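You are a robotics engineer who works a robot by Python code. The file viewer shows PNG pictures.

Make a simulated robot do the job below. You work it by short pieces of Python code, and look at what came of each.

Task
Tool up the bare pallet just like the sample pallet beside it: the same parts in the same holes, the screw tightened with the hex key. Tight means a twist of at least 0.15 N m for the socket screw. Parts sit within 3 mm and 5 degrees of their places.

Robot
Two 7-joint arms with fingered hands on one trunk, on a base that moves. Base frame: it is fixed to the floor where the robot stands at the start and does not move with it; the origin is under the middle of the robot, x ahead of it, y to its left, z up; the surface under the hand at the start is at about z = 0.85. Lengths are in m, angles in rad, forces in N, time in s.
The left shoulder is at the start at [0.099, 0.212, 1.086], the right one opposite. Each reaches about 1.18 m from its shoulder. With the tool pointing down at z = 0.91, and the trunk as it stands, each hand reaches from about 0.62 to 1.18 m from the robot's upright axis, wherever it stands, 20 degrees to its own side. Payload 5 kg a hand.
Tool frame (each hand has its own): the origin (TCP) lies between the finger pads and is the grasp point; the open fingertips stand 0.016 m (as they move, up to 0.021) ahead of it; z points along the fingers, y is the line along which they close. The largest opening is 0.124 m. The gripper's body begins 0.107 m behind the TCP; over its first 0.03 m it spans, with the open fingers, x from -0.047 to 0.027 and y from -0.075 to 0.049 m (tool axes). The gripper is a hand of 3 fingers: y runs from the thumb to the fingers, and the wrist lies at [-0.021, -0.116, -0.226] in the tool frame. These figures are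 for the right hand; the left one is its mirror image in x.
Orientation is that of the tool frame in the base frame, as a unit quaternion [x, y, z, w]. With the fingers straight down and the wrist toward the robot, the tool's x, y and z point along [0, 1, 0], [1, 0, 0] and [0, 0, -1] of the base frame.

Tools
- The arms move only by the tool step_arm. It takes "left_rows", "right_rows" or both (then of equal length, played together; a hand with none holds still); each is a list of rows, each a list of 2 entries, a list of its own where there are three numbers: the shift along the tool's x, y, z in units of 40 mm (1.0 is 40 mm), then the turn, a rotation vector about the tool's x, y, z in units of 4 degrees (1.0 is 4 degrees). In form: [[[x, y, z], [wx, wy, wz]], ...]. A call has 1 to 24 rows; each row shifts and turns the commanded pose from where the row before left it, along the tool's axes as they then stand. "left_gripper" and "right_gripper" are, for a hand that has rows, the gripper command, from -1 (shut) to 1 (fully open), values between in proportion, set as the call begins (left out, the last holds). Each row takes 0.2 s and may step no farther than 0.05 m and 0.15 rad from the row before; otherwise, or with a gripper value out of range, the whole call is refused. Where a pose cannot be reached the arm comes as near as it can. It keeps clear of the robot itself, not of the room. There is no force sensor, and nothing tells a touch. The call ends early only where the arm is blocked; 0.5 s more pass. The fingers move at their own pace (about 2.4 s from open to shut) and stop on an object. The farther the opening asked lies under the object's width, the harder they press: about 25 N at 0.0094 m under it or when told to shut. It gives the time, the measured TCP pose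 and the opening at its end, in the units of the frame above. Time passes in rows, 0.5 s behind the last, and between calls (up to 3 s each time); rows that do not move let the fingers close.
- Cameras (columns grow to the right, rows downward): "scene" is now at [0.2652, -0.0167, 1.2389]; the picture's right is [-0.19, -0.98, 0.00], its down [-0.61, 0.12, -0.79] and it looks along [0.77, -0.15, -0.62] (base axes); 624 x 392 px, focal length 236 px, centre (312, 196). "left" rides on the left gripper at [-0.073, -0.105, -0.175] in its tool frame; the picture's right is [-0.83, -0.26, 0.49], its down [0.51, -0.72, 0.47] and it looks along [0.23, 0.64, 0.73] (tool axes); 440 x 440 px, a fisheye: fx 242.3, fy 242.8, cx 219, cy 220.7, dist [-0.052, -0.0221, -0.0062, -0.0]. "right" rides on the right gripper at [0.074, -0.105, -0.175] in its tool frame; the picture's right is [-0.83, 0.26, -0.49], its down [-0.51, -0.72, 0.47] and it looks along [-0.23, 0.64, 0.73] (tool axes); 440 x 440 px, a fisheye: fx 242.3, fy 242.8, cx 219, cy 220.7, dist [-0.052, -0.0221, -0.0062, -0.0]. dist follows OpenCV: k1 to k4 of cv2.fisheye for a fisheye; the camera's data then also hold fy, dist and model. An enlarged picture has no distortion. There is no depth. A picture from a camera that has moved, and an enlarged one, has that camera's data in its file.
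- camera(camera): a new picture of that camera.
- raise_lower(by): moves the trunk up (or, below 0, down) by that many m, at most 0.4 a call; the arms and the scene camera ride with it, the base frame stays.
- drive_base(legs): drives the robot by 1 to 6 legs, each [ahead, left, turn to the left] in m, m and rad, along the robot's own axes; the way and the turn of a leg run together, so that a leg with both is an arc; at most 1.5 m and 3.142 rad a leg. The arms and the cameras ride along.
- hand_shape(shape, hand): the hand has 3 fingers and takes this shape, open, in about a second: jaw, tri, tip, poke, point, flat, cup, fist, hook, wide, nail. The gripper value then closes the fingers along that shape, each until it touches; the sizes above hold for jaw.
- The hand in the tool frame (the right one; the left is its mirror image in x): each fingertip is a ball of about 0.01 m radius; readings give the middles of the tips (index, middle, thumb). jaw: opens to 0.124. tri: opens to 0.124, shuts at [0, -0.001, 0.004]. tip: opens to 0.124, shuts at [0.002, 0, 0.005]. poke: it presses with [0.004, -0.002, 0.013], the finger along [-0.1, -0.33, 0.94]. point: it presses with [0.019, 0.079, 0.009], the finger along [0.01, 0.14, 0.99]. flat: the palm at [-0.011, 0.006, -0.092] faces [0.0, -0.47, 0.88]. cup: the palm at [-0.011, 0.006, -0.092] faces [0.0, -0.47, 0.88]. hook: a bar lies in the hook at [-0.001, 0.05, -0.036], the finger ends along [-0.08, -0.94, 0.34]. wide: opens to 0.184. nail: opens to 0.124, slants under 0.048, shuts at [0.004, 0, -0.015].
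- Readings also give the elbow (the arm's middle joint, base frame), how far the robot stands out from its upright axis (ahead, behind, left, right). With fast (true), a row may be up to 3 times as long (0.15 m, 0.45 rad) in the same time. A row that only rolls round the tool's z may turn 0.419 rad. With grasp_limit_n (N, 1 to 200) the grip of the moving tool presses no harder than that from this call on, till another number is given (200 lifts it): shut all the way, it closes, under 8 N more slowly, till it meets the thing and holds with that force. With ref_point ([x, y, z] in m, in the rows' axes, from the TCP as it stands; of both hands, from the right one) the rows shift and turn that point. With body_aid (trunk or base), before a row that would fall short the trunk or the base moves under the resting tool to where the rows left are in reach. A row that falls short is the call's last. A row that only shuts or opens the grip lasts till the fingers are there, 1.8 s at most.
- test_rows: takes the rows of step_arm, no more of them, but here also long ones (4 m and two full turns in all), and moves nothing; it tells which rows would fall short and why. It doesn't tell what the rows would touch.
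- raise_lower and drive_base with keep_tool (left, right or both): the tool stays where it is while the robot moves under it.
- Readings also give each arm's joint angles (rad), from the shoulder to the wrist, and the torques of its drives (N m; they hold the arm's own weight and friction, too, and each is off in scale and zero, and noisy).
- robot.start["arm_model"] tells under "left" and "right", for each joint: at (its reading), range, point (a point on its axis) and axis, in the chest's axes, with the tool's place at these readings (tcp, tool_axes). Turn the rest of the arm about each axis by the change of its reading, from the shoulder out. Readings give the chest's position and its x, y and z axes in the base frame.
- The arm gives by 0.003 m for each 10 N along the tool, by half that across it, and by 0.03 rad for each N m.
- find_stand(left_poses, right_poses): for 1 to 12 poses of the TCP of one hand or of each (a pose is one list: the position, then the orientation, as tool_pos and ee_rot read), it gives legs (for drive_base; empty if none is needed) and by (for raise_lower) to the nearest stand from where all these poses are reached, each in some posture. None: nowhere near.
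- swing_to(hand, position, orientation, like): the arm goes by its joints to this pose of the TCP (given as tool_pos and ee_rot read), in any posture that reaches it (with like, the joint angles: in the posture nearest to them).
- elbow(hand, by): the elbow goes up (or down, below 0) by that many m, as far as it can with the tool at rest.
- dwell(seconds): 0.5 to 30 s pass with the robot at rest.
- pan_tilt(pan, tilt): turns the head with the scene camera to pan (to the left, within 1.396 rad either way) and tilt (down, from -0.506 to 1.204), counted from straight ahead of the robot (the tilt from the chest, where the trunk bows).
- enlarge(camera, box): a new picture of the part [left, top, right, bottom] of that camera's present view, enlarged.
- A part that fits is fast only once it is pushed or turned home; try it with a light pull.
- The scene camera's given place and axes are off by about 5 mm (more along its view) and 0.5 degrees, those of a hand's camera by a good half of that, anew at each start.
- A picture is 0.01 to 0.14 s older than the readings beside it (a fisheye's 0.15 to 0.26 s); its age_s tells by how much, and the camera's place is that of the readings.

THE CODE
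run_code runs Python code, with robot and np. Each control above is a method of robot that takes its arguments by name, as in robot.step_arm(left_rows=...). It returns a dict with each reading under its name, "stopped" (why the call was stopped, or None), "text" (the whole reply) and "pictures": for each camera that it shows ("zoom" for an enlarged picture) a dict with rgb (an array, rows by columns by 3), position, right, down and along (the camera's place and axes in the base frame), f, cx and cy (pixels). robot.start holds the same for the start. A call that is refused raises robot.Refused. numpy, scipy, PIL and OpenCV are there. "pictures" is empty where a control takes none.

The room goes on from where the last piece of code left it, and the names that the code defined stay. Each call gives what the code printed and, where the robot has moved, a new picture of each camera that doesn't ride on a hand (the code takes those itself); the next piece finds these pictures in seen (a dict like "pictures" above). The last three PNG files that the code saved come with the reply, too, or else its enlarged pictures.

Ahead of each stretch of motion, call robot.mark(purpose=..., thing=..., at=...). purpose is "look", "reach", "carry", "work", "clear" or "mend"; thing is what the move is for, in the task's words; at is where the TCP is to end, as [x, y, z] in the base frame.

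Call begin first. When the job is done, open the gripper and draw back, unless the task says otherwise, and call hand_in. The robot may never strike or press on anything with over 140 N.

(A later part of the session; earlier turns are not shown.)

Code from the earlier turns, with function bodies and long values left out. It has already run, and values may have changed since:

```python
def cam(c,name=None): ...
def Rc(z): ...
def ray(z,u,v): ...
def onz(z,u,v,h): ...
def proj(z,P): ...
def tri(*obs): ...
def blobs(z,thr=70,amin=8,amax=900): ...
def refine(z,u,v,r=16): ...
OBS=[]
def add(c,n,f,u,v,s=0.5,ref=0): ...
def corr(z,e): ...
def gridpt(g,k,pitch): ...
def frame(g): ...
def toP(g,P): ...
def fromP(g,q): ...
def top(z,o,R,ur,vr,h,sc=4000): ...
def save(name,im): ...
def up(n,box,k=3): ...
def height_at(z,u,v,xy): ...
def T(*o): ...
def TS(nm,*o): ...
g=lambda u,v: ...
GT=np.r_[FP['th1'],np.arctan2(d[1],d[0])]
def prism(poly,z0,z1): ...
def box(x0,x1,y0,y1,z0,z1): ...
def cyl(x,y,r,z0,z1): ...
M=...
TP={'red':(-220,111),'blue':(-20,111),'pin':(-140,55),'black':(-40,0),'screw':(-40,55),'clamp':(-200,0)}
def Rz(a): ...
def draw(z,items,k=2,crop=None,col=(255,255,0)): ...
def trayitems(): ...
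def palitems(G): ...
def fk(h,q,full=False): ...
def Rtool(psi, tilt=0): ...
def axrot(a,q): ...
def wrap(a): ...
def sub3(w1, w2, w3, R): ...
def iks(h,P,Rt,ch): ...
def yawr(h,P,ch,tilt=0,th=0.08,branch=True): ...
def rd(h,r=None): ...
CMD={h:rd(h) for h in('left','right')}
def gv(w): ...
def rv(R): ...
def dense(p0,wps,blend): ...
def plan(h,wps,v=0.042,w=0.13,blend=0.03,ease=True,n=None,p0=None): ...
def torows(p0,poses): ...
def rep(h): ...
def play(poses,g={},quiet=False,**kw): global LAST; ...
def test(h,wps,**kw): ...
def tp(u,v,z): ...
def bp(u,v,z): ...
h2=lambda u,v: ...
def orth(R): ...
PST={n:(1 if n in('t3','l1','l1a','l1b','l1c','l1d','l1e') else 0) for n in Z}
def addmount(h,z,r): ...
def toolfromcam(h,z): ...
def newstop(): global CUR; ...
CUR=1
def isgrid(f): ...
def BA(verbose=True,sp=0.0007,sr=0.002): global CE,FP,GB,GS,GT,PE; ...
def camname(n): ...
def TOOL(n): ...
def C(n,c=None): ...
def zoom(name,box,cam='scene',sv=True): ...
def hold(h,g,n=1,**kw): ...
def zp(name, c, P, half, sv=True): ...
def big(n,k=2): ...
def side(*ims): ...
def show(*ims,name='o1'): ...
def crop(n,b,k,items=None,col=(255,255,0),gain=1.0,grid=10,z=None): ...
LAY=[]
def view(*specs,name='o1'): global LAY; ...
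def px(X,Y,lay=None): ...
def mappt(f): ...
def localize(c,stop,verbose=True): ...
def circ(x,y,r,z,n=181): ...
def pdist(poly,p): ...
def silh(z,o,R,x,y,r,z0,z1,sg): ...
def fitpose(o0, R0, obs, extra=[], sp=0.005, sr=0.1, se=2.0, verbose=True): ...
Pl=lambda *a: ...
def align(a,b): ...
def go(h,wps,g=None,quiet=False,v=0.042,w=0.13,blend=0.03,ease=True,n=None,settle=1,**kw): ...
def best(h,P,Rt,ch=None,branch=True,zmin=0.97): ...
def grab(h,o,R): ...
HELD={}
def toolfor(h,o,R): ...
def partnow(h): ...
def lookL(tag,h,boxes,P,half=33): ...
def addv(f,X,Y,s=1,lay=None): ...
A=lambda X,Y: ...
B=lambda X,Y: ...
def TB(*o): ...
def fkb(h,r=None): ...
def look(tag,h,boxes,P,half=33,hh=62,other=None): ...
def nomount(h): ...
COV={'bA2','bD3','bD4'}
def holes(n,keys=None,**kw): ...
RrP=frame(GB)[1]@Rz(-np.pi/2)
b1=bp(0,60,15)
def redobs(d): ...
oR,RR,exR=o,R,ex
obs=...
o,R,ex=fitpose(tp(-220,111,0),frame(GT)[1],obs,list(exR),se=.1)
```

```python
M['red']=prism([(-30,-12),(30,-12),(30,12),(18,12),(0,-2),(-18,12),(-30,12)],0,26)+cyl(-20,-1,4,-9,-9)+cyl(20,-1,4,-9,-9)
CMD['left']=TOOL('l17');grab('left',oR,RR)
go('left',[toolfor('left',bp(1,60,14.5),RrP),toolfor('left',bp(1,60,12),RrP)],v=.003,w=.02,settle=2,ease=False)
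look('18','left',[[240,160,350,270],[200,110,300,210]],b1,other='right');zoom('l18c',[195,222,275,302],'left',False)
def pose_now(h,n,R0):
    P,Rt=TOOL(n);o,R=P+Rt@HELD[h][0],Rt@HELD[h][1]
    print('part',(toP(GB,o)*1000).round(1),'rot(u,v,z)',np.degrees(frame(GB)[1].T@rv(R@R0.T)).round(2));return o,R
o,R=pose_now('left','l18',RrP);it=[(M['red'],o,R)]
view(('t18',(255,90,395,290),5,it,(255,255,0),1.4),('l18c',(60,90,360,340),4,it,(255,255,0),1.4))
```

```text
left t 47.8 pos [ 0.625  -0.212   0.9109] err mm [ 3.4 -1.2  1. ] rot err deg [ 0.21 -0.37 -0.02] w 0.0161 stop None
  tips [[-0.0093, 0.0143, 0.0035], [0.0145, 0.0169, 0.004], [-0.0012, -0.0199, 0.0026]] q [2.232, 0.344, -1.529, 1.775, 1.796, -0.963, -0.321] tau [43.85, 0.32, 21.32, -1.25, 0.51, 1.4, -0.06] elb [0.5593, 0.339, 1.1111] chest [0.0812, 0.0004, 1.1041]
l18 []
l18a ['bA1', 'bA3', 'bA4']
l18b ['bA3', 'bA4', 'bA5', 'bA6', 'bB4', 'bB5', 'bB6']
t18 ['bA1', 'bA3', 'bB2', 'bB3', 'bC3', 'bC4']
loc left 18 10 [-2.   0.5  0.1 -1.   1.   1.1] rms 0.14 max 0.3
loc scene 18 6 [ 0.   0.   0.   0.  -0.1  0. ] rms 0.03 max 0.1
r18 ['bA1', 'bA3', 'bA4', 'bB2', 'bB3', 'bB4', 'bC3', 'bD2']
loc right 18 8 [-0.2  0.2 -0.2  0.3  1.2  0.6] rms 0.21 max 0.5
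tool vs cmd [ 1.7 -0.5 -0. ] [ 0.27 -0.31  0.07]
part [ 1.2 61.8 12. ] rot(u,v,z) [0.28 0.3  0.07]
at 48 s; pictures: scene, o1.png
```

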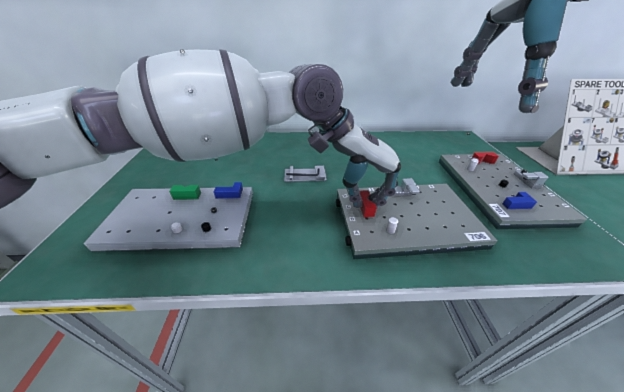

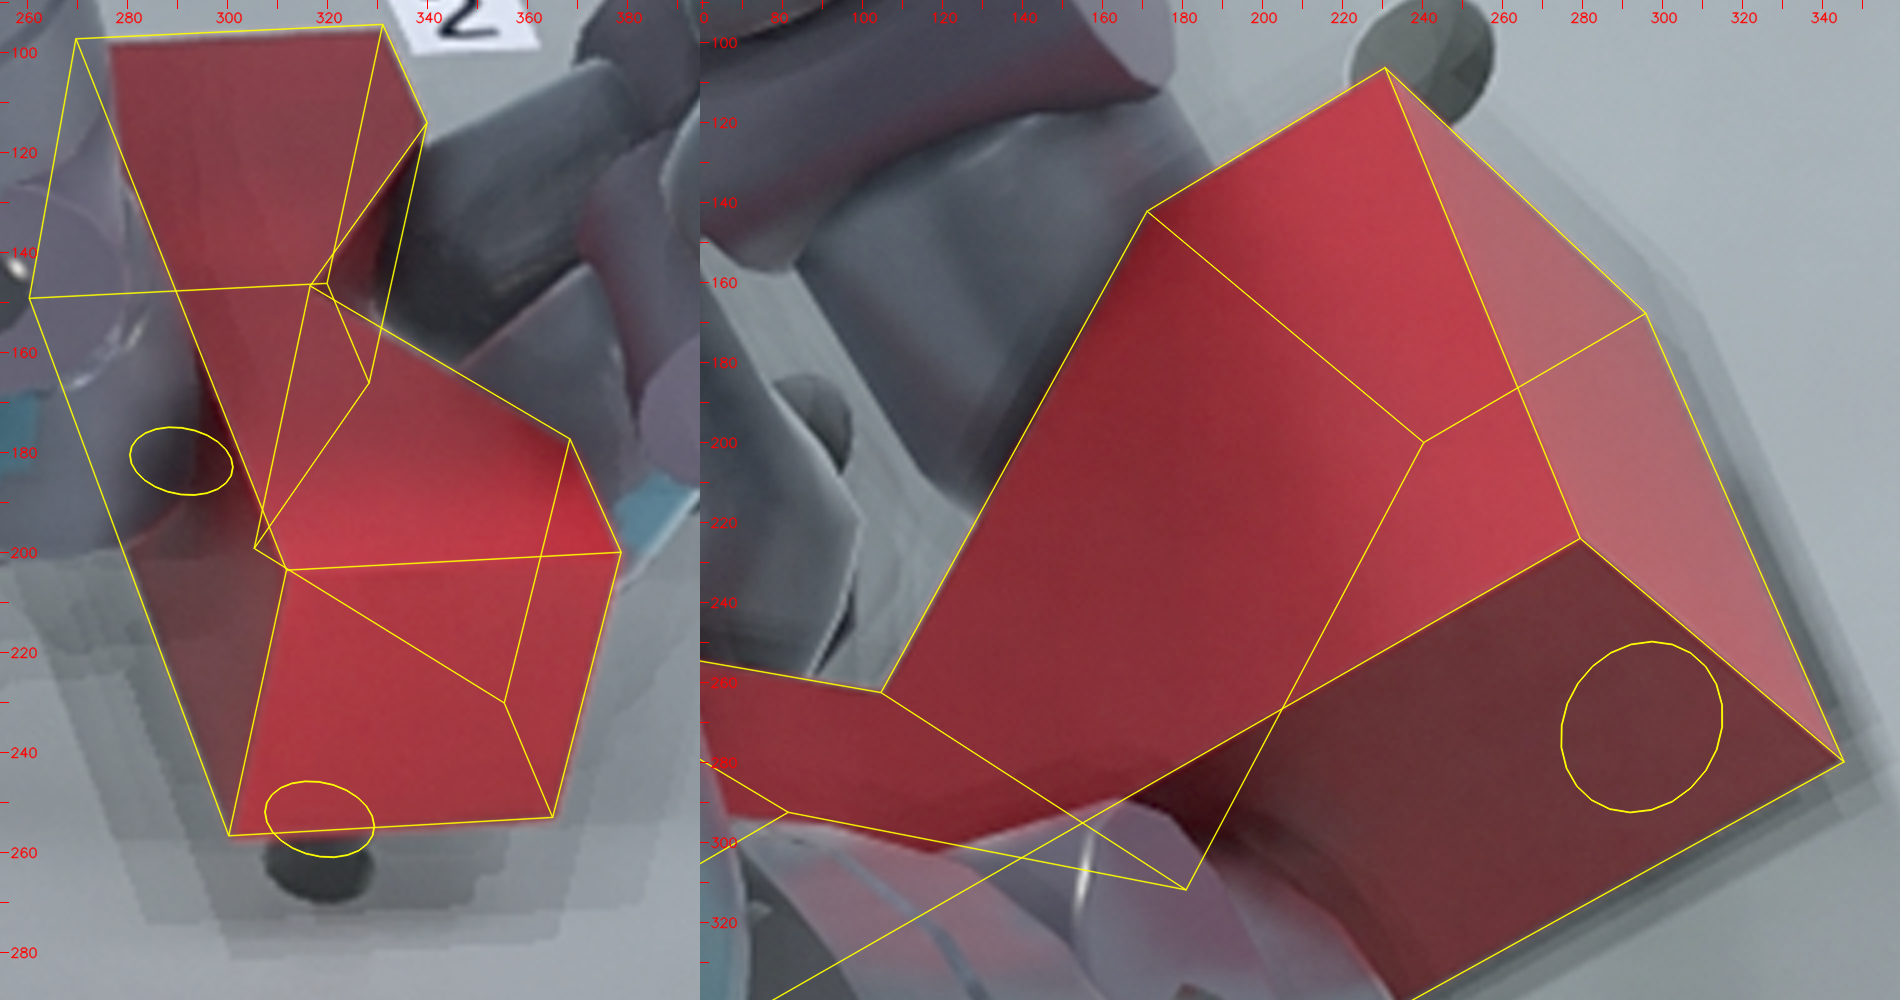

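```python
CMD['left']=TOOL('l18')
play({'left':[toolfor('left',bp(1,60.3,z),RrP) for z in(11.3,10.7,10.7)]},quiet=True);newstop()
look('19','left',[[240,160,350,270],[200,110,300,210]],b1);zoom('l19c',[195,222,275,302],'left',False)
o,R=pose_now('left','l19',RrP);it=[(M['red'],o,R)]
view(('t19',(255,90,395,290),5,it,(255,255,0),1.4),('l19c',(60,90,360,340),4,it,(255,255,0),1.4))
```

```text
l19 []
l19a ['bA1', 'bA3', 'bA4']
l19b ['bA3', 'bA4', 'bA5', 'bA6', 'bB4', 'bB5', 'bB6']
t19 ['bA1', 'bA3', 'bB2', 'bB3', 'bC3', 'bC4']
loc left 19 10 [-1.1  0.7  0.2 -1.8  1.1  0.6] rms 0.13 max 0.4
loc scene 19 6 [ 0.  0.  0.  0. -0.  0.] rms 0.03 max 0.1
tool vs cmd [ 0.7 -0.5  0.4] [-0.16  0.3   0.1 ]
part [ 1.5 60.9 11. ] rot(u,v,z) [-0.28 -0.19  0.1 ]
at 49 s; pictures: scene, o1.png
```

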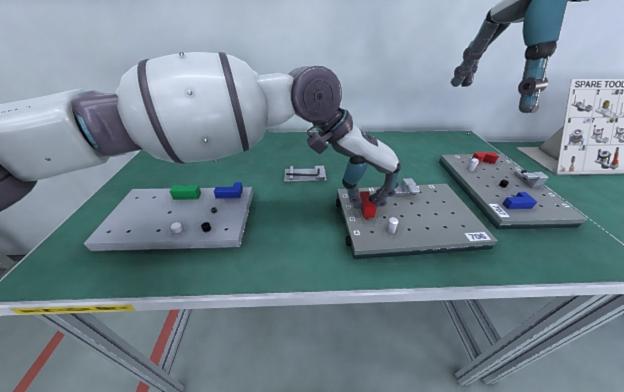

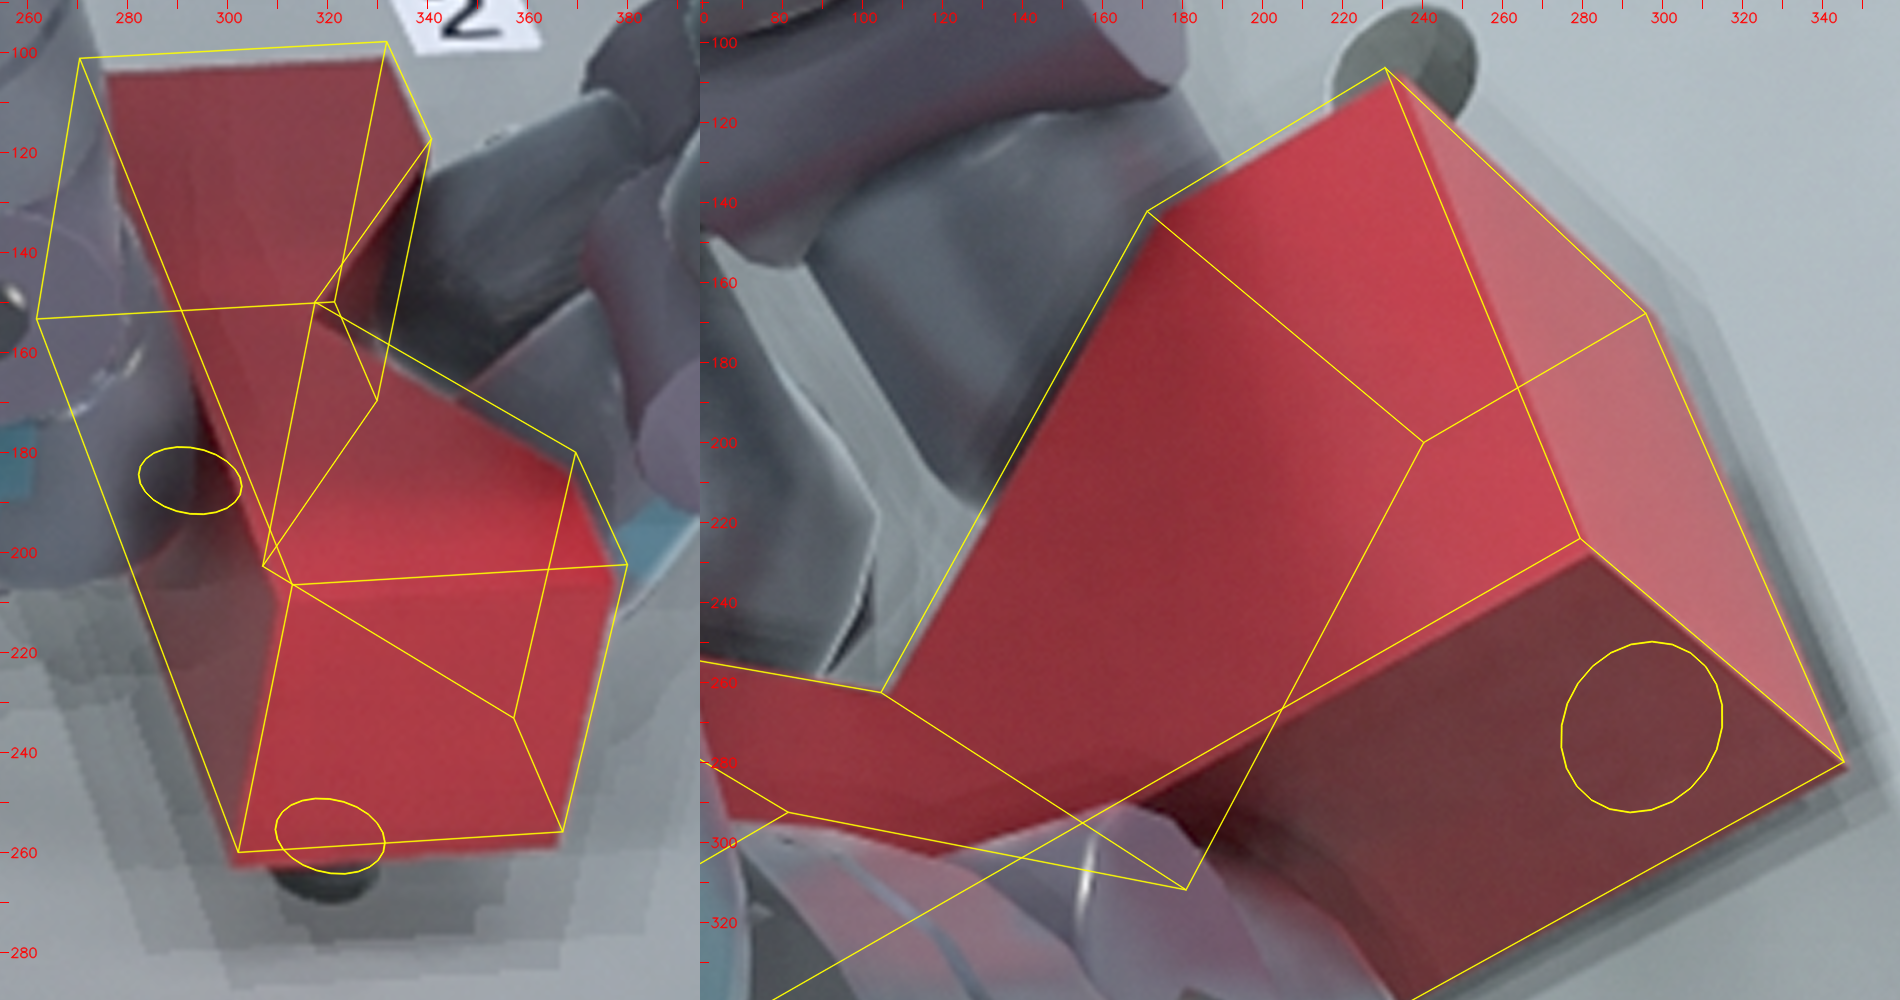

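```python
view(('t19',(255,90,395,290),5,None,None,1.4),('l19c',(60,90,360,340),4,None,None,1.4))
def snap(n,u,v): return (n,u,v)
obs=redobs({'ntl':Pl((281,598),(1590,550)),'ntr':Pl((614,582),(1400,74)),'nbl':Pl((232,867),(1848,768)),'nbr':Pl((556,847),(1653,321)),'ftr':Pl((384,58)),'v':Pl((315,316),(892,695)),'nv':Pl((566,470),(1163,215))})
o,R,ex=fitpose(bp(1,60,11),RrP,obs,list(exR),se=.05)
print(toP(GB,o)*1000,np.degrees(frame(GB)[1].T@rv(R@RrP.T)),rd('left')[0],TOOL('l19')[0],CMD['left'][0]);rep('left')
```

```text
fit o [ 0.6248 -0.2114  0.8862] d mm [ 0.8 -0.9 -1. ] rot deg [-0.3  0.2 -0.3] ex [30.  12.  25.8 -1.9 18.2] sd [0.12 0.19 0.25] [0.3 0.2 0.2] 
 res [ 1.8 -0.2  0.1 -0.   2.  -0.8 -0.2  1.4  1.  -1.1  0.3  0.3  0.9 -1.   0.5  0.1  1.1 -0.8  0.2 -0.3  0.6  0.2  1.7 -0.5  0.6  0.8]
[ 1.7761 60.9339  9.9853] [-0.1946 -0.2966 -0.2986] [ 0.6232 -0.212   0.9084] [ 0.6225 -0.2113  0.909 ] [ 0.6219 -0.2108  0.9086]
left t 48.5 pos [ 0.6232 -0.212   0.9084] err mm [ 1.3 -1.2 -0.2] rot err deg [-0.21  0.23  0.2 ] w 0.0167 stop None
  tips [[-0.0093, 0.0143, 0.0035], [0.0145, 0.0157, 0.004], [-0.0012, -0.0199, 0.0026]] q [2.224, 0.347, -1.525, 1.775, 1.803, -0.96, -0.325] tau [43.58, -0.5, 19.28, -0.46, 0.67, 1.25, -0.13] elb [0.5581, 0.3408, 1.1078] chest [0.0813, 0.0005, 1.1041]
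at 49 s; pictures: o1.png
```

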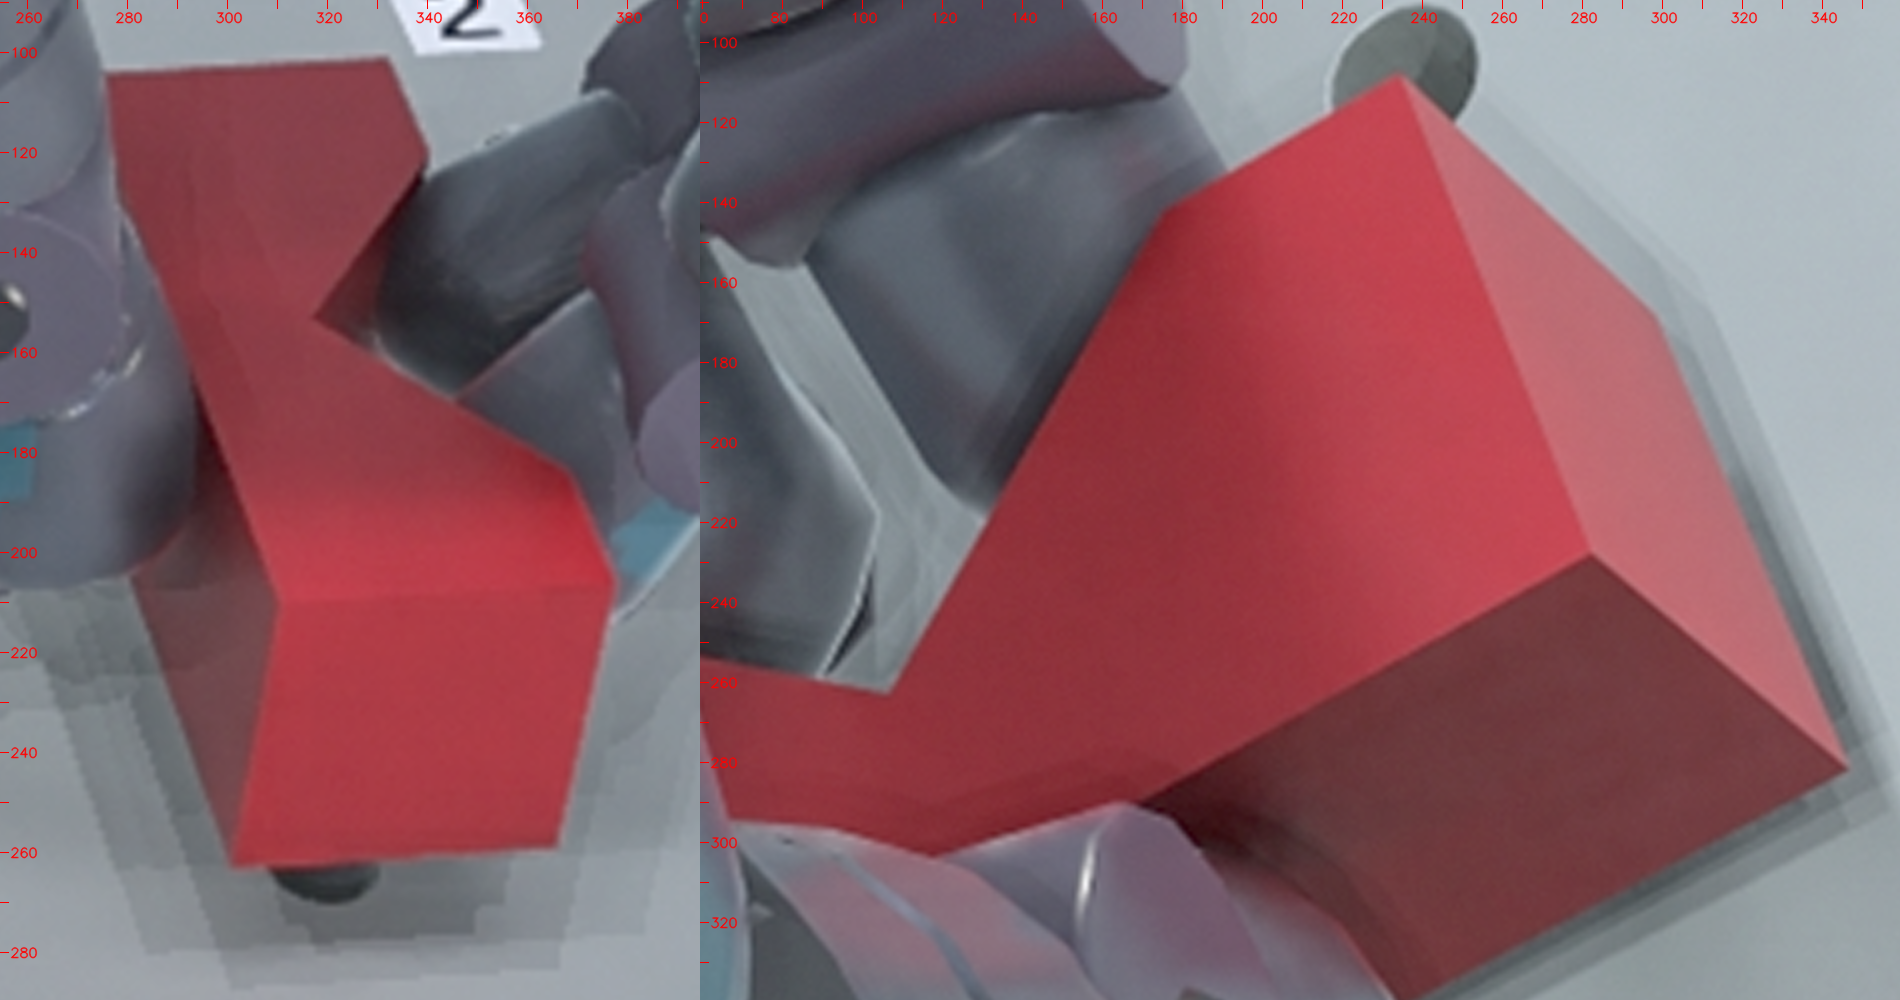

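```python
CMD['left']=TOOL('l19');o=bp(1.5,60.6,10.3);grab('left',o,RrP)
play({'left':[toolfor('left',bp(1,60,z),RrP) for z in(10,9,7.8,6.5,5.5,5.5,5.5)]});newstop()
look('20','left',[[240,160,350,270],[200,110,300,210]],b1);zoom('l20c',[195,222,275,302],'left',False)
pose_now('left','l20',RrP);it=[(M['red'],bp(1,60,5.5),RrP)]
view(('t20',(255,90,395,290),5,it,(255,255,0),1.4),('l20c',(60,90,360,340),4,it,(255,255,0),1.4))
```

```text
left t 50.0 pos [ 0.6236 -0.2113  0.9047] err mm [ 1.6 -0.5  0.5] rot err deg [-0.06 -0.18 -0.02] w 0.0167 stop None
  tips [[-0.0093, 0.0143, 0.0035], [0.0145, 0.0157, 0.004], [-0.0012, -0.0199, 0.0026]] q [2.218, 0.347, -1.527, 1.775, 1.798, -0.958, -0.326] tau [43.67, -0.07, 19.52, -1.13, 0.6, 1.15, -0.01] elb [0.5584, 0.3406, 1.1078] chest [0.0812, 0.0004, 1.1041]
l20 ['bB2']
l20a ['bA1', 'bA3']
l20b ['bA3', 'bA4', 'bA5', 'bA6', 'bB4', 'bB5', 'bB6']
t20 ['bA1', 'bA3', 'bB2', 'bB3', 'bC3', 'bC4']
loc left 20 10 [-0.9  0.5 -0.5 -1.4 -0.3  1.2] rms 0.29 max 0.8
loc scene 20 6 [ 0.  0.  0.  0. -0.  0.] rms 0.04 max 0.1
tool vs cmd [ 0.4  0.2 -0.1] [ 0.01 -0.01 -0.04]
part [ 0.7 60.4  5.4] rot(u,v,z) [ 0.01  0.01 -0.04]
at 50 s; pictures: scene, o1.png
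```

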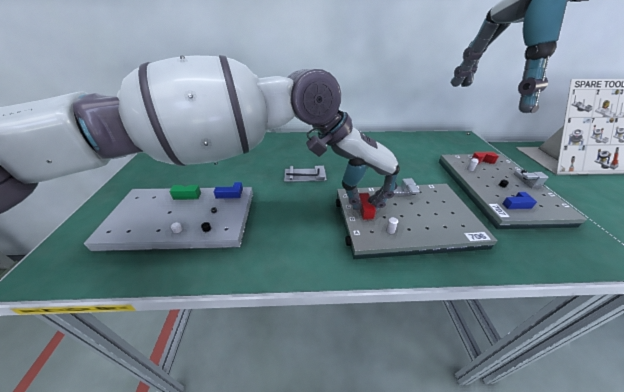

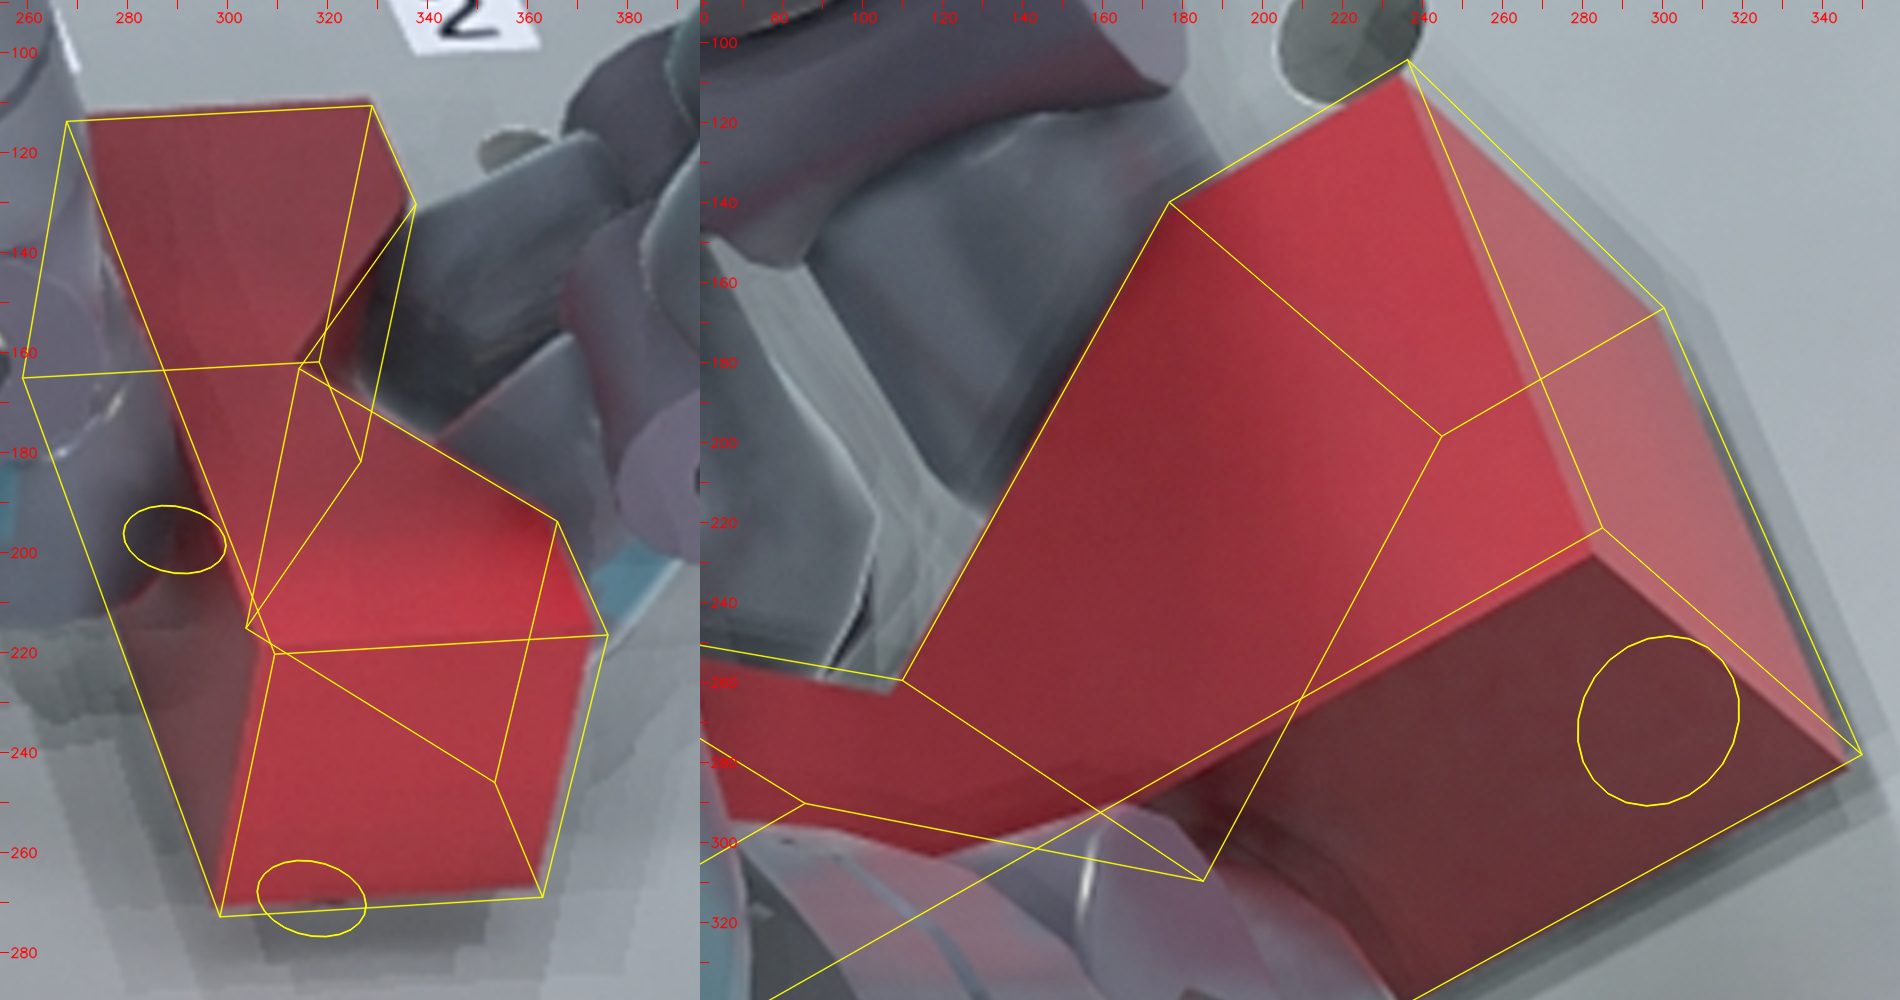

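```python
play({'left':[toolfor('left',bp(1.3,60,z),RrP) for z in(3.5,1.5,0,-1.3,-1.3)]});newstop()
zp('t21','scene',b1,33,False);holes('t21');localize('scene',CUR)
it=[(M['red'],bp(1,60,0),RrP)]
view(('t21',(255,100,395,300),5,it,(255,255,0),1.4))
```

```text
left t 51.1 pos [ 0.6237 -0.2115  0.8988] err mm [ 1.7 -0.4  1.4] rot err deg [ 0.07  0.04 -0.02] w 0.0168 stop None
  tips [[-0.0093, 0.0143, 0.0035], [0.0134, 0.0159, 0.0045], [-0.0012, -0.0199, 0.0026]] q [2.21, 0.347, -1.531, 1.773, 1.789, -0.955, -0.328] tau [44.76, 0.02, 19.51, -1.47, 0.23, 1.39, -0.19] elb [0.5595, 0.3409, 1.099] chest [0.0811, 0.0005, 1.1041]
t21 ['bA1', 'bA3', 'bB2', 'bB3', 'bC3', 'bC4']
loc scene 21 6 [ 0.   0.  -0.   0.1  0.   0. ] rms 0.03 max 0.1
at 51 s; pictures: scene, o1.png
```

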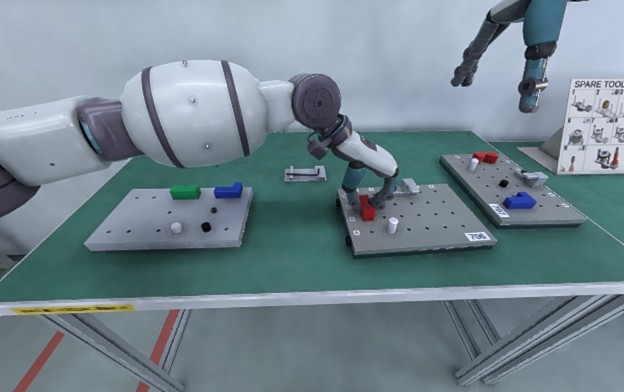

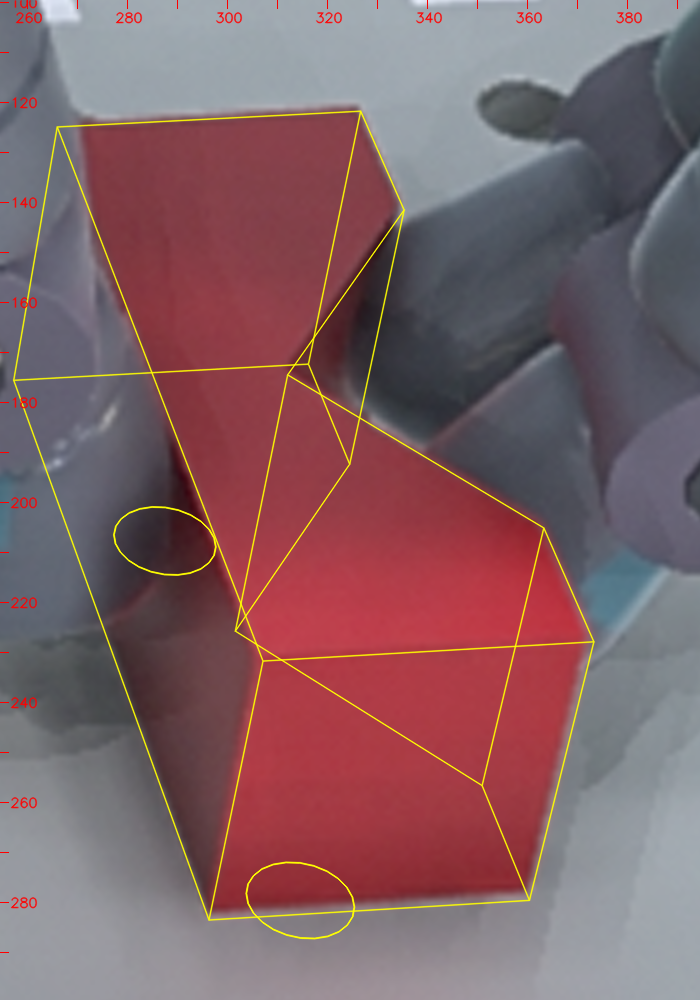

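```python
COV|={'bB1','bC1'}
P0,R0=CMD['left'];park=np.array([0.62,0.43,1.02]);Rpk=Rtool(-60)
print(best('left',park,Rpk))
CMD['right']=toolfromcam('right',robot.camera(camera='right')['pictures']['right'])
print(CMD['right'][0],rd('right')[0])
aT=np.degrees(GT[3]);aB=np.degrees(GB[3])
Rb1=Rtool(aT);gb=tp(-20-17.5,110.5,19)
pl=plan('left',[(P0+[0,0,.07],R0),(np.array([.62,.1,1.01]),Rtool(-80)),(park,Rpk)],blend=.03)
pr=plan('right',[(gb+[-.015,-.04,.085],Rb1),(gb+[0,0,.033],Rb1)],blend=.04)
pr=[CMD['right']]*7+pr+[pr[-1]]*3
pl=pl+[pl[-1]]*(len(pr)-len(pl))
print(len(pl),len(pr),min(np.linalg.norm(a[0]-b[0]) for a,b in zip(pl,pr)))
r=robot.test_rows(left_rows=torows(CMD['left'],pl[:24]),right_rows=torows(CMD['right'],pr[:24]));print(r['text'])
Rb2=Rtool(aB+90);gb2=bp(200,20-17.5,19)
print(best('right',gb,Rb1),best('right',gb2,Rb2))
r=test('right',[(gb+[0,0,.05],Rb1),(gb,Rb1),(gb+[0,0,.06],Rb1),((gb+gb2)/2+[0,0,.09],Rtool(35)),(gb2+[0,0,.06],Rb2),(gb2,Rb2)])
```

```text
(np.float64(0.64), array([-0.26,  1.68,  1.18,  1.87,  2.1 , -1.29, -0.63]), array([0.18, 0.68, 1.13]))
[ 0.6133 -0.3885  1.1363] [ 0.612  -0.3872  1.1353]
26 26 0.25563695868080133
every row is in reach
left fingertips at the last pose, as now bent (base frame): [[0.623, 0.413, 1.016], [0.644, 0.422, 1.016], [0.613, 0.446, 1.017]]
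right fingertips at the last pose, as now bent (base frame): [[0.82, 0.112, 0.919], [0.817, 0.087, 0.918], [0.677, 0.125, 0.921]]
(np.float64(0.52), array([ 2.42,  0.3 , -1.75,  1.82, -2.04,  1.48, -1.42]), array([ 0.56, -0.32,  1.18])) (np.float64(0.49), array([ 1.28,  1.53, -0.55,  2.02, -1.01,  1.32,  2.11]), array([ 0.15, -0.69,  1.07]))
right hand would fall short: row 6, 7, 8, 9, 10, 11, 12, 13, 14, 15, 16, 17, 18, 19, 20, 21, 22, 23, 24 (row 6: the arm would meet the other arm; short by 0.059 m and 0.017 rad; another posture of the arm reaches the last pose; with body_aid the robot looks for a place from which the rows are in reach)
right fingertips at the last pose, as now bent (base frame): [[0.544, -0.33, 0.891], [0.569, -0.331, 0.89], [0.538, -0.473, 0.893]]
at 51 s; pictures: scene
```

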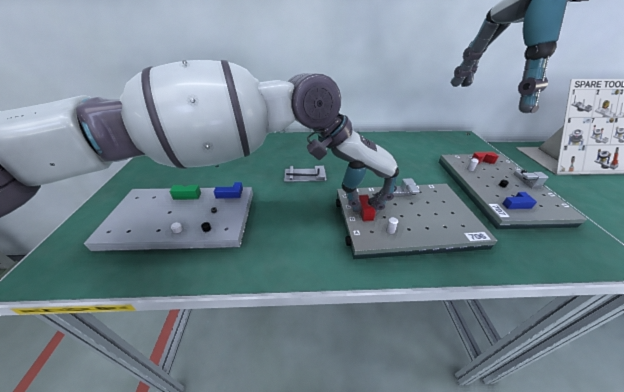

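```python
robot.mark(purpose='clear',thing='red V-block',at=park.tolist())
hold('left',gv(.040),quiet=True)
robot.mark(purpose='reach',thing='blue stop',at=gb.tolist())
play({'left':pl[:24],'right':pr[:24]},{'right':gv(.036)},quiet=True)
LAST=robot.dwell(seconds=.5);rep('left');rep('right');newstop()
zp('t22','scene',gb,36,False);zp('r22','right',gb,60,False);cam('right','r22f');PST['r22f']=CUR;cam('left','l22f');PST['l22f']=CUR
zp('t22p','scene',b1,33,False);holes('t22p');localize('scene',CUR)
TP['blue']=(-20,110.5)
def trayitems(ks=('blue','black','screw')): return [(M[k],fromP(GT,np.r_[TP[k],0]/1000),frame(GT)[1]) for k in ks]
view(('t22',(100,50,560,392),2,trayitems()),('r22',(0,0,440,440),2,trayitems()));view(('r22f',(0,0,440,440),2),('l22f',(0,0,440,440),2),name='o2')
view(('t22p',(235,100,395,300),5,[(M['red'],bp(1,60,0),RrP)],(255,255,0),1.4),name='o3')
```

```text
left t 58.2 pos [0.6217 0.4288 1.0211] err mm [ 1.7 -1.2  1.1] rot err deg [-0.19 -0.17 -0.34] w 0.0411 stop None
  tips [[-0.0082, 0.0304, 0.0045], [0.0148, 0.0296, 0.0045], [0.0001, -0.0312, 0.0026]] q [2.292, 1.452, -1.332, 1.864, 2.051, -1.346, -0.607] tau [23.24, -3.43, 18.7, -2.0, 1.0, 0.93, 0.04] elb [0.1872, 0.6818, 1.1047] chest [0.0826, -0.0001, 1.1008]
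right t 58.2 pos [0.7464 0.1135 0.9225] err mm [-2.5  0.6 -1.1] rot err deg [-0.01 -0.16  0.01] w 0.0366 stop None
  tips [[0.0082, 0.028, 0.0049], [-0.0149, 0.0277, 0.0054], [0.001, -0.029, 0.003]] q [2.206, 0.311, -1.452, 1.813, -2.187, 1.721, -1.566] tau [40.97, 0.85, 18.03, 0.96, -1.12, -0.15, 0.1] elb [0.5659, -0.3205, 1.0972] chest [0.0826, -0.0001, 1.1008]
t22p ['bA1', 'bA3', 'bB2', 'bB3', 'bC2', 'bC3', 'bC4', 'bD2']
loc scene 22 8 [ 0.   0.   0.  -0.  -0.1 -0. ] rms 0.08 max 0.2
at 58 s; pictures: scene, o1.png, o2.png, o3.png
```

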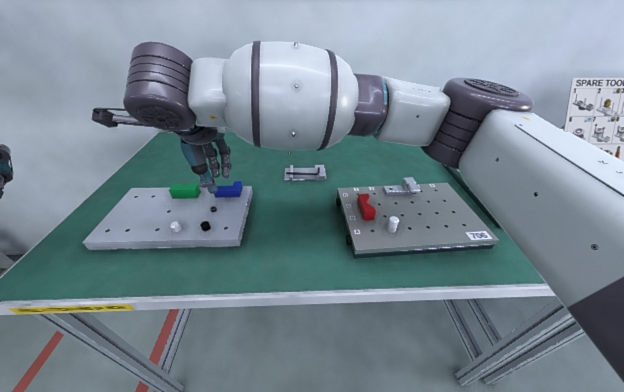

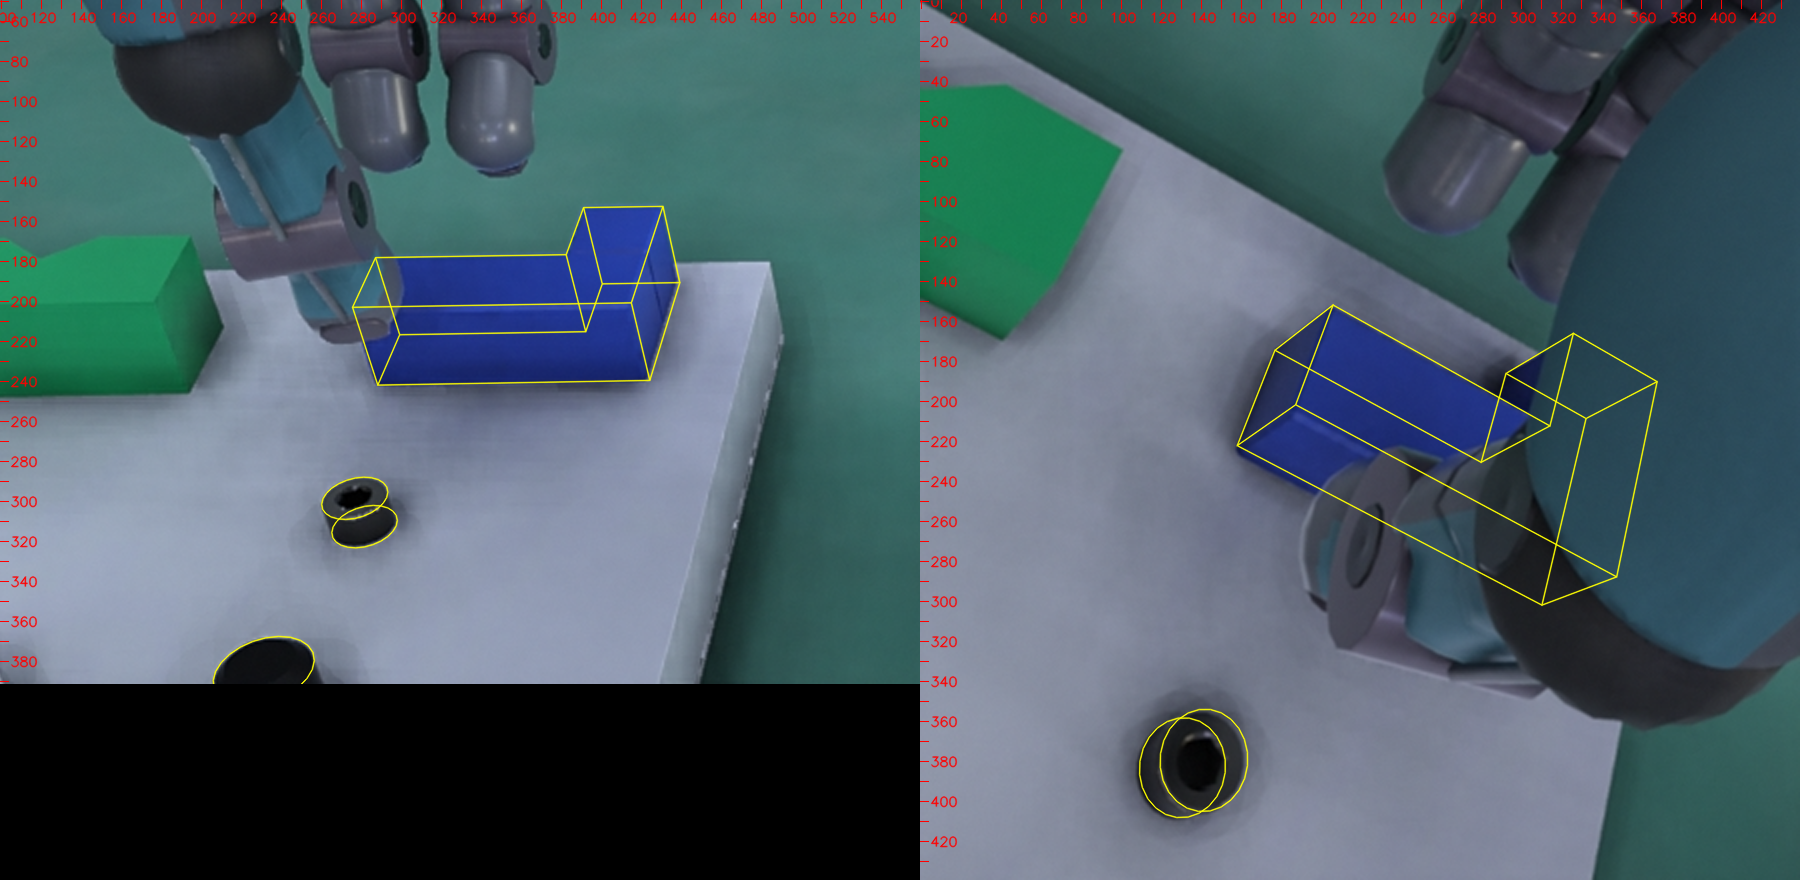

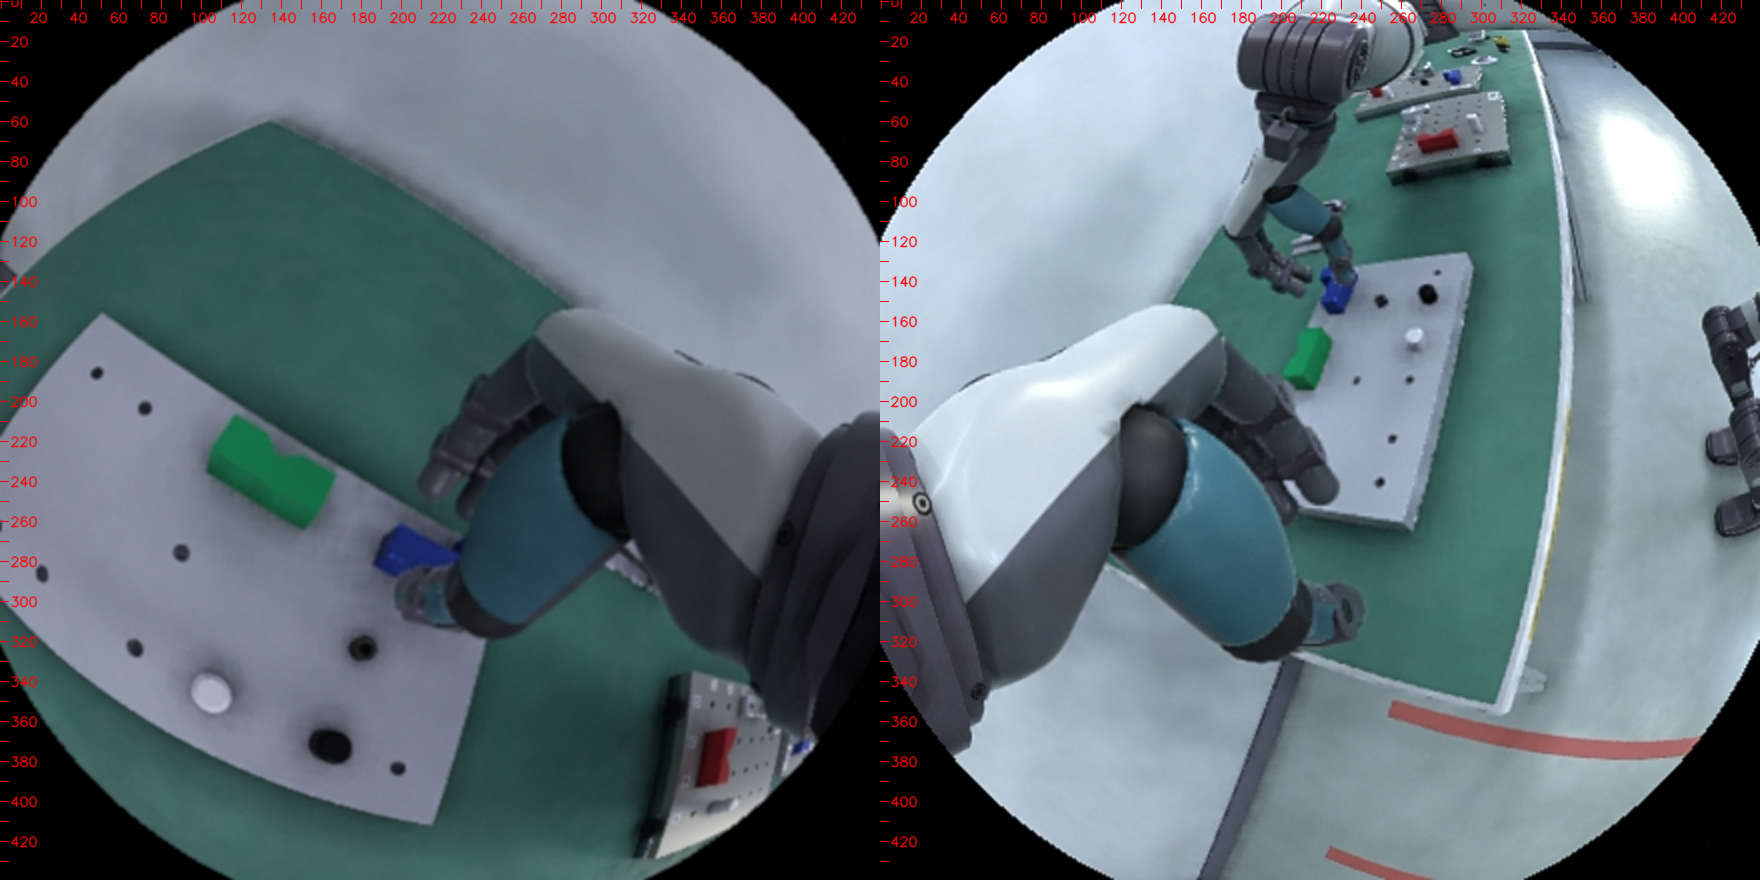

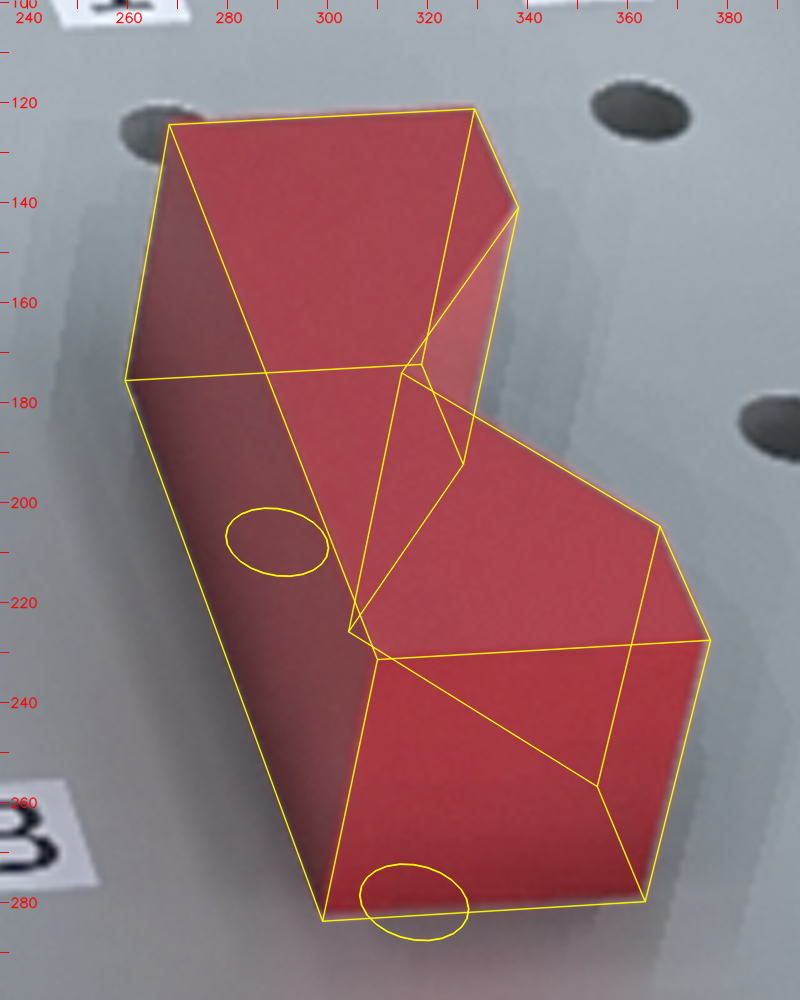

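```python
zoom('r22a',[50,250,150,350],'right',False);zoom('r22b',[140,300,240,400],'right',False);zoom('r22c',[180,200,260,280],'right',False);zp('l22','left',gb+[0,0,.02],38,False);zp('t22b','scene',tp(-70,30,0),36,False)
holes('r22a',keys=['th2','th3']);holes('r22b',keys=['th1']);holes('t22b',keys=['th1','th2','th3'])
view(('t22',(240,50,400,170),4),('r22c',(100,80,400,330),2),('l22',(100,100,340,340),3));L1=LAY
view(('r22',(0,0,200,440),3),('r22b',(100,0,440,440),2),('t22',(140,140,300,340),3),name='o2');L2=LAY
```

```text
r22a ['th2', 'th3']
r22b ['th1']
t22b ['th1', 'th2', 'th3']
at 58 s; pictures: o1.png, o2.png
```

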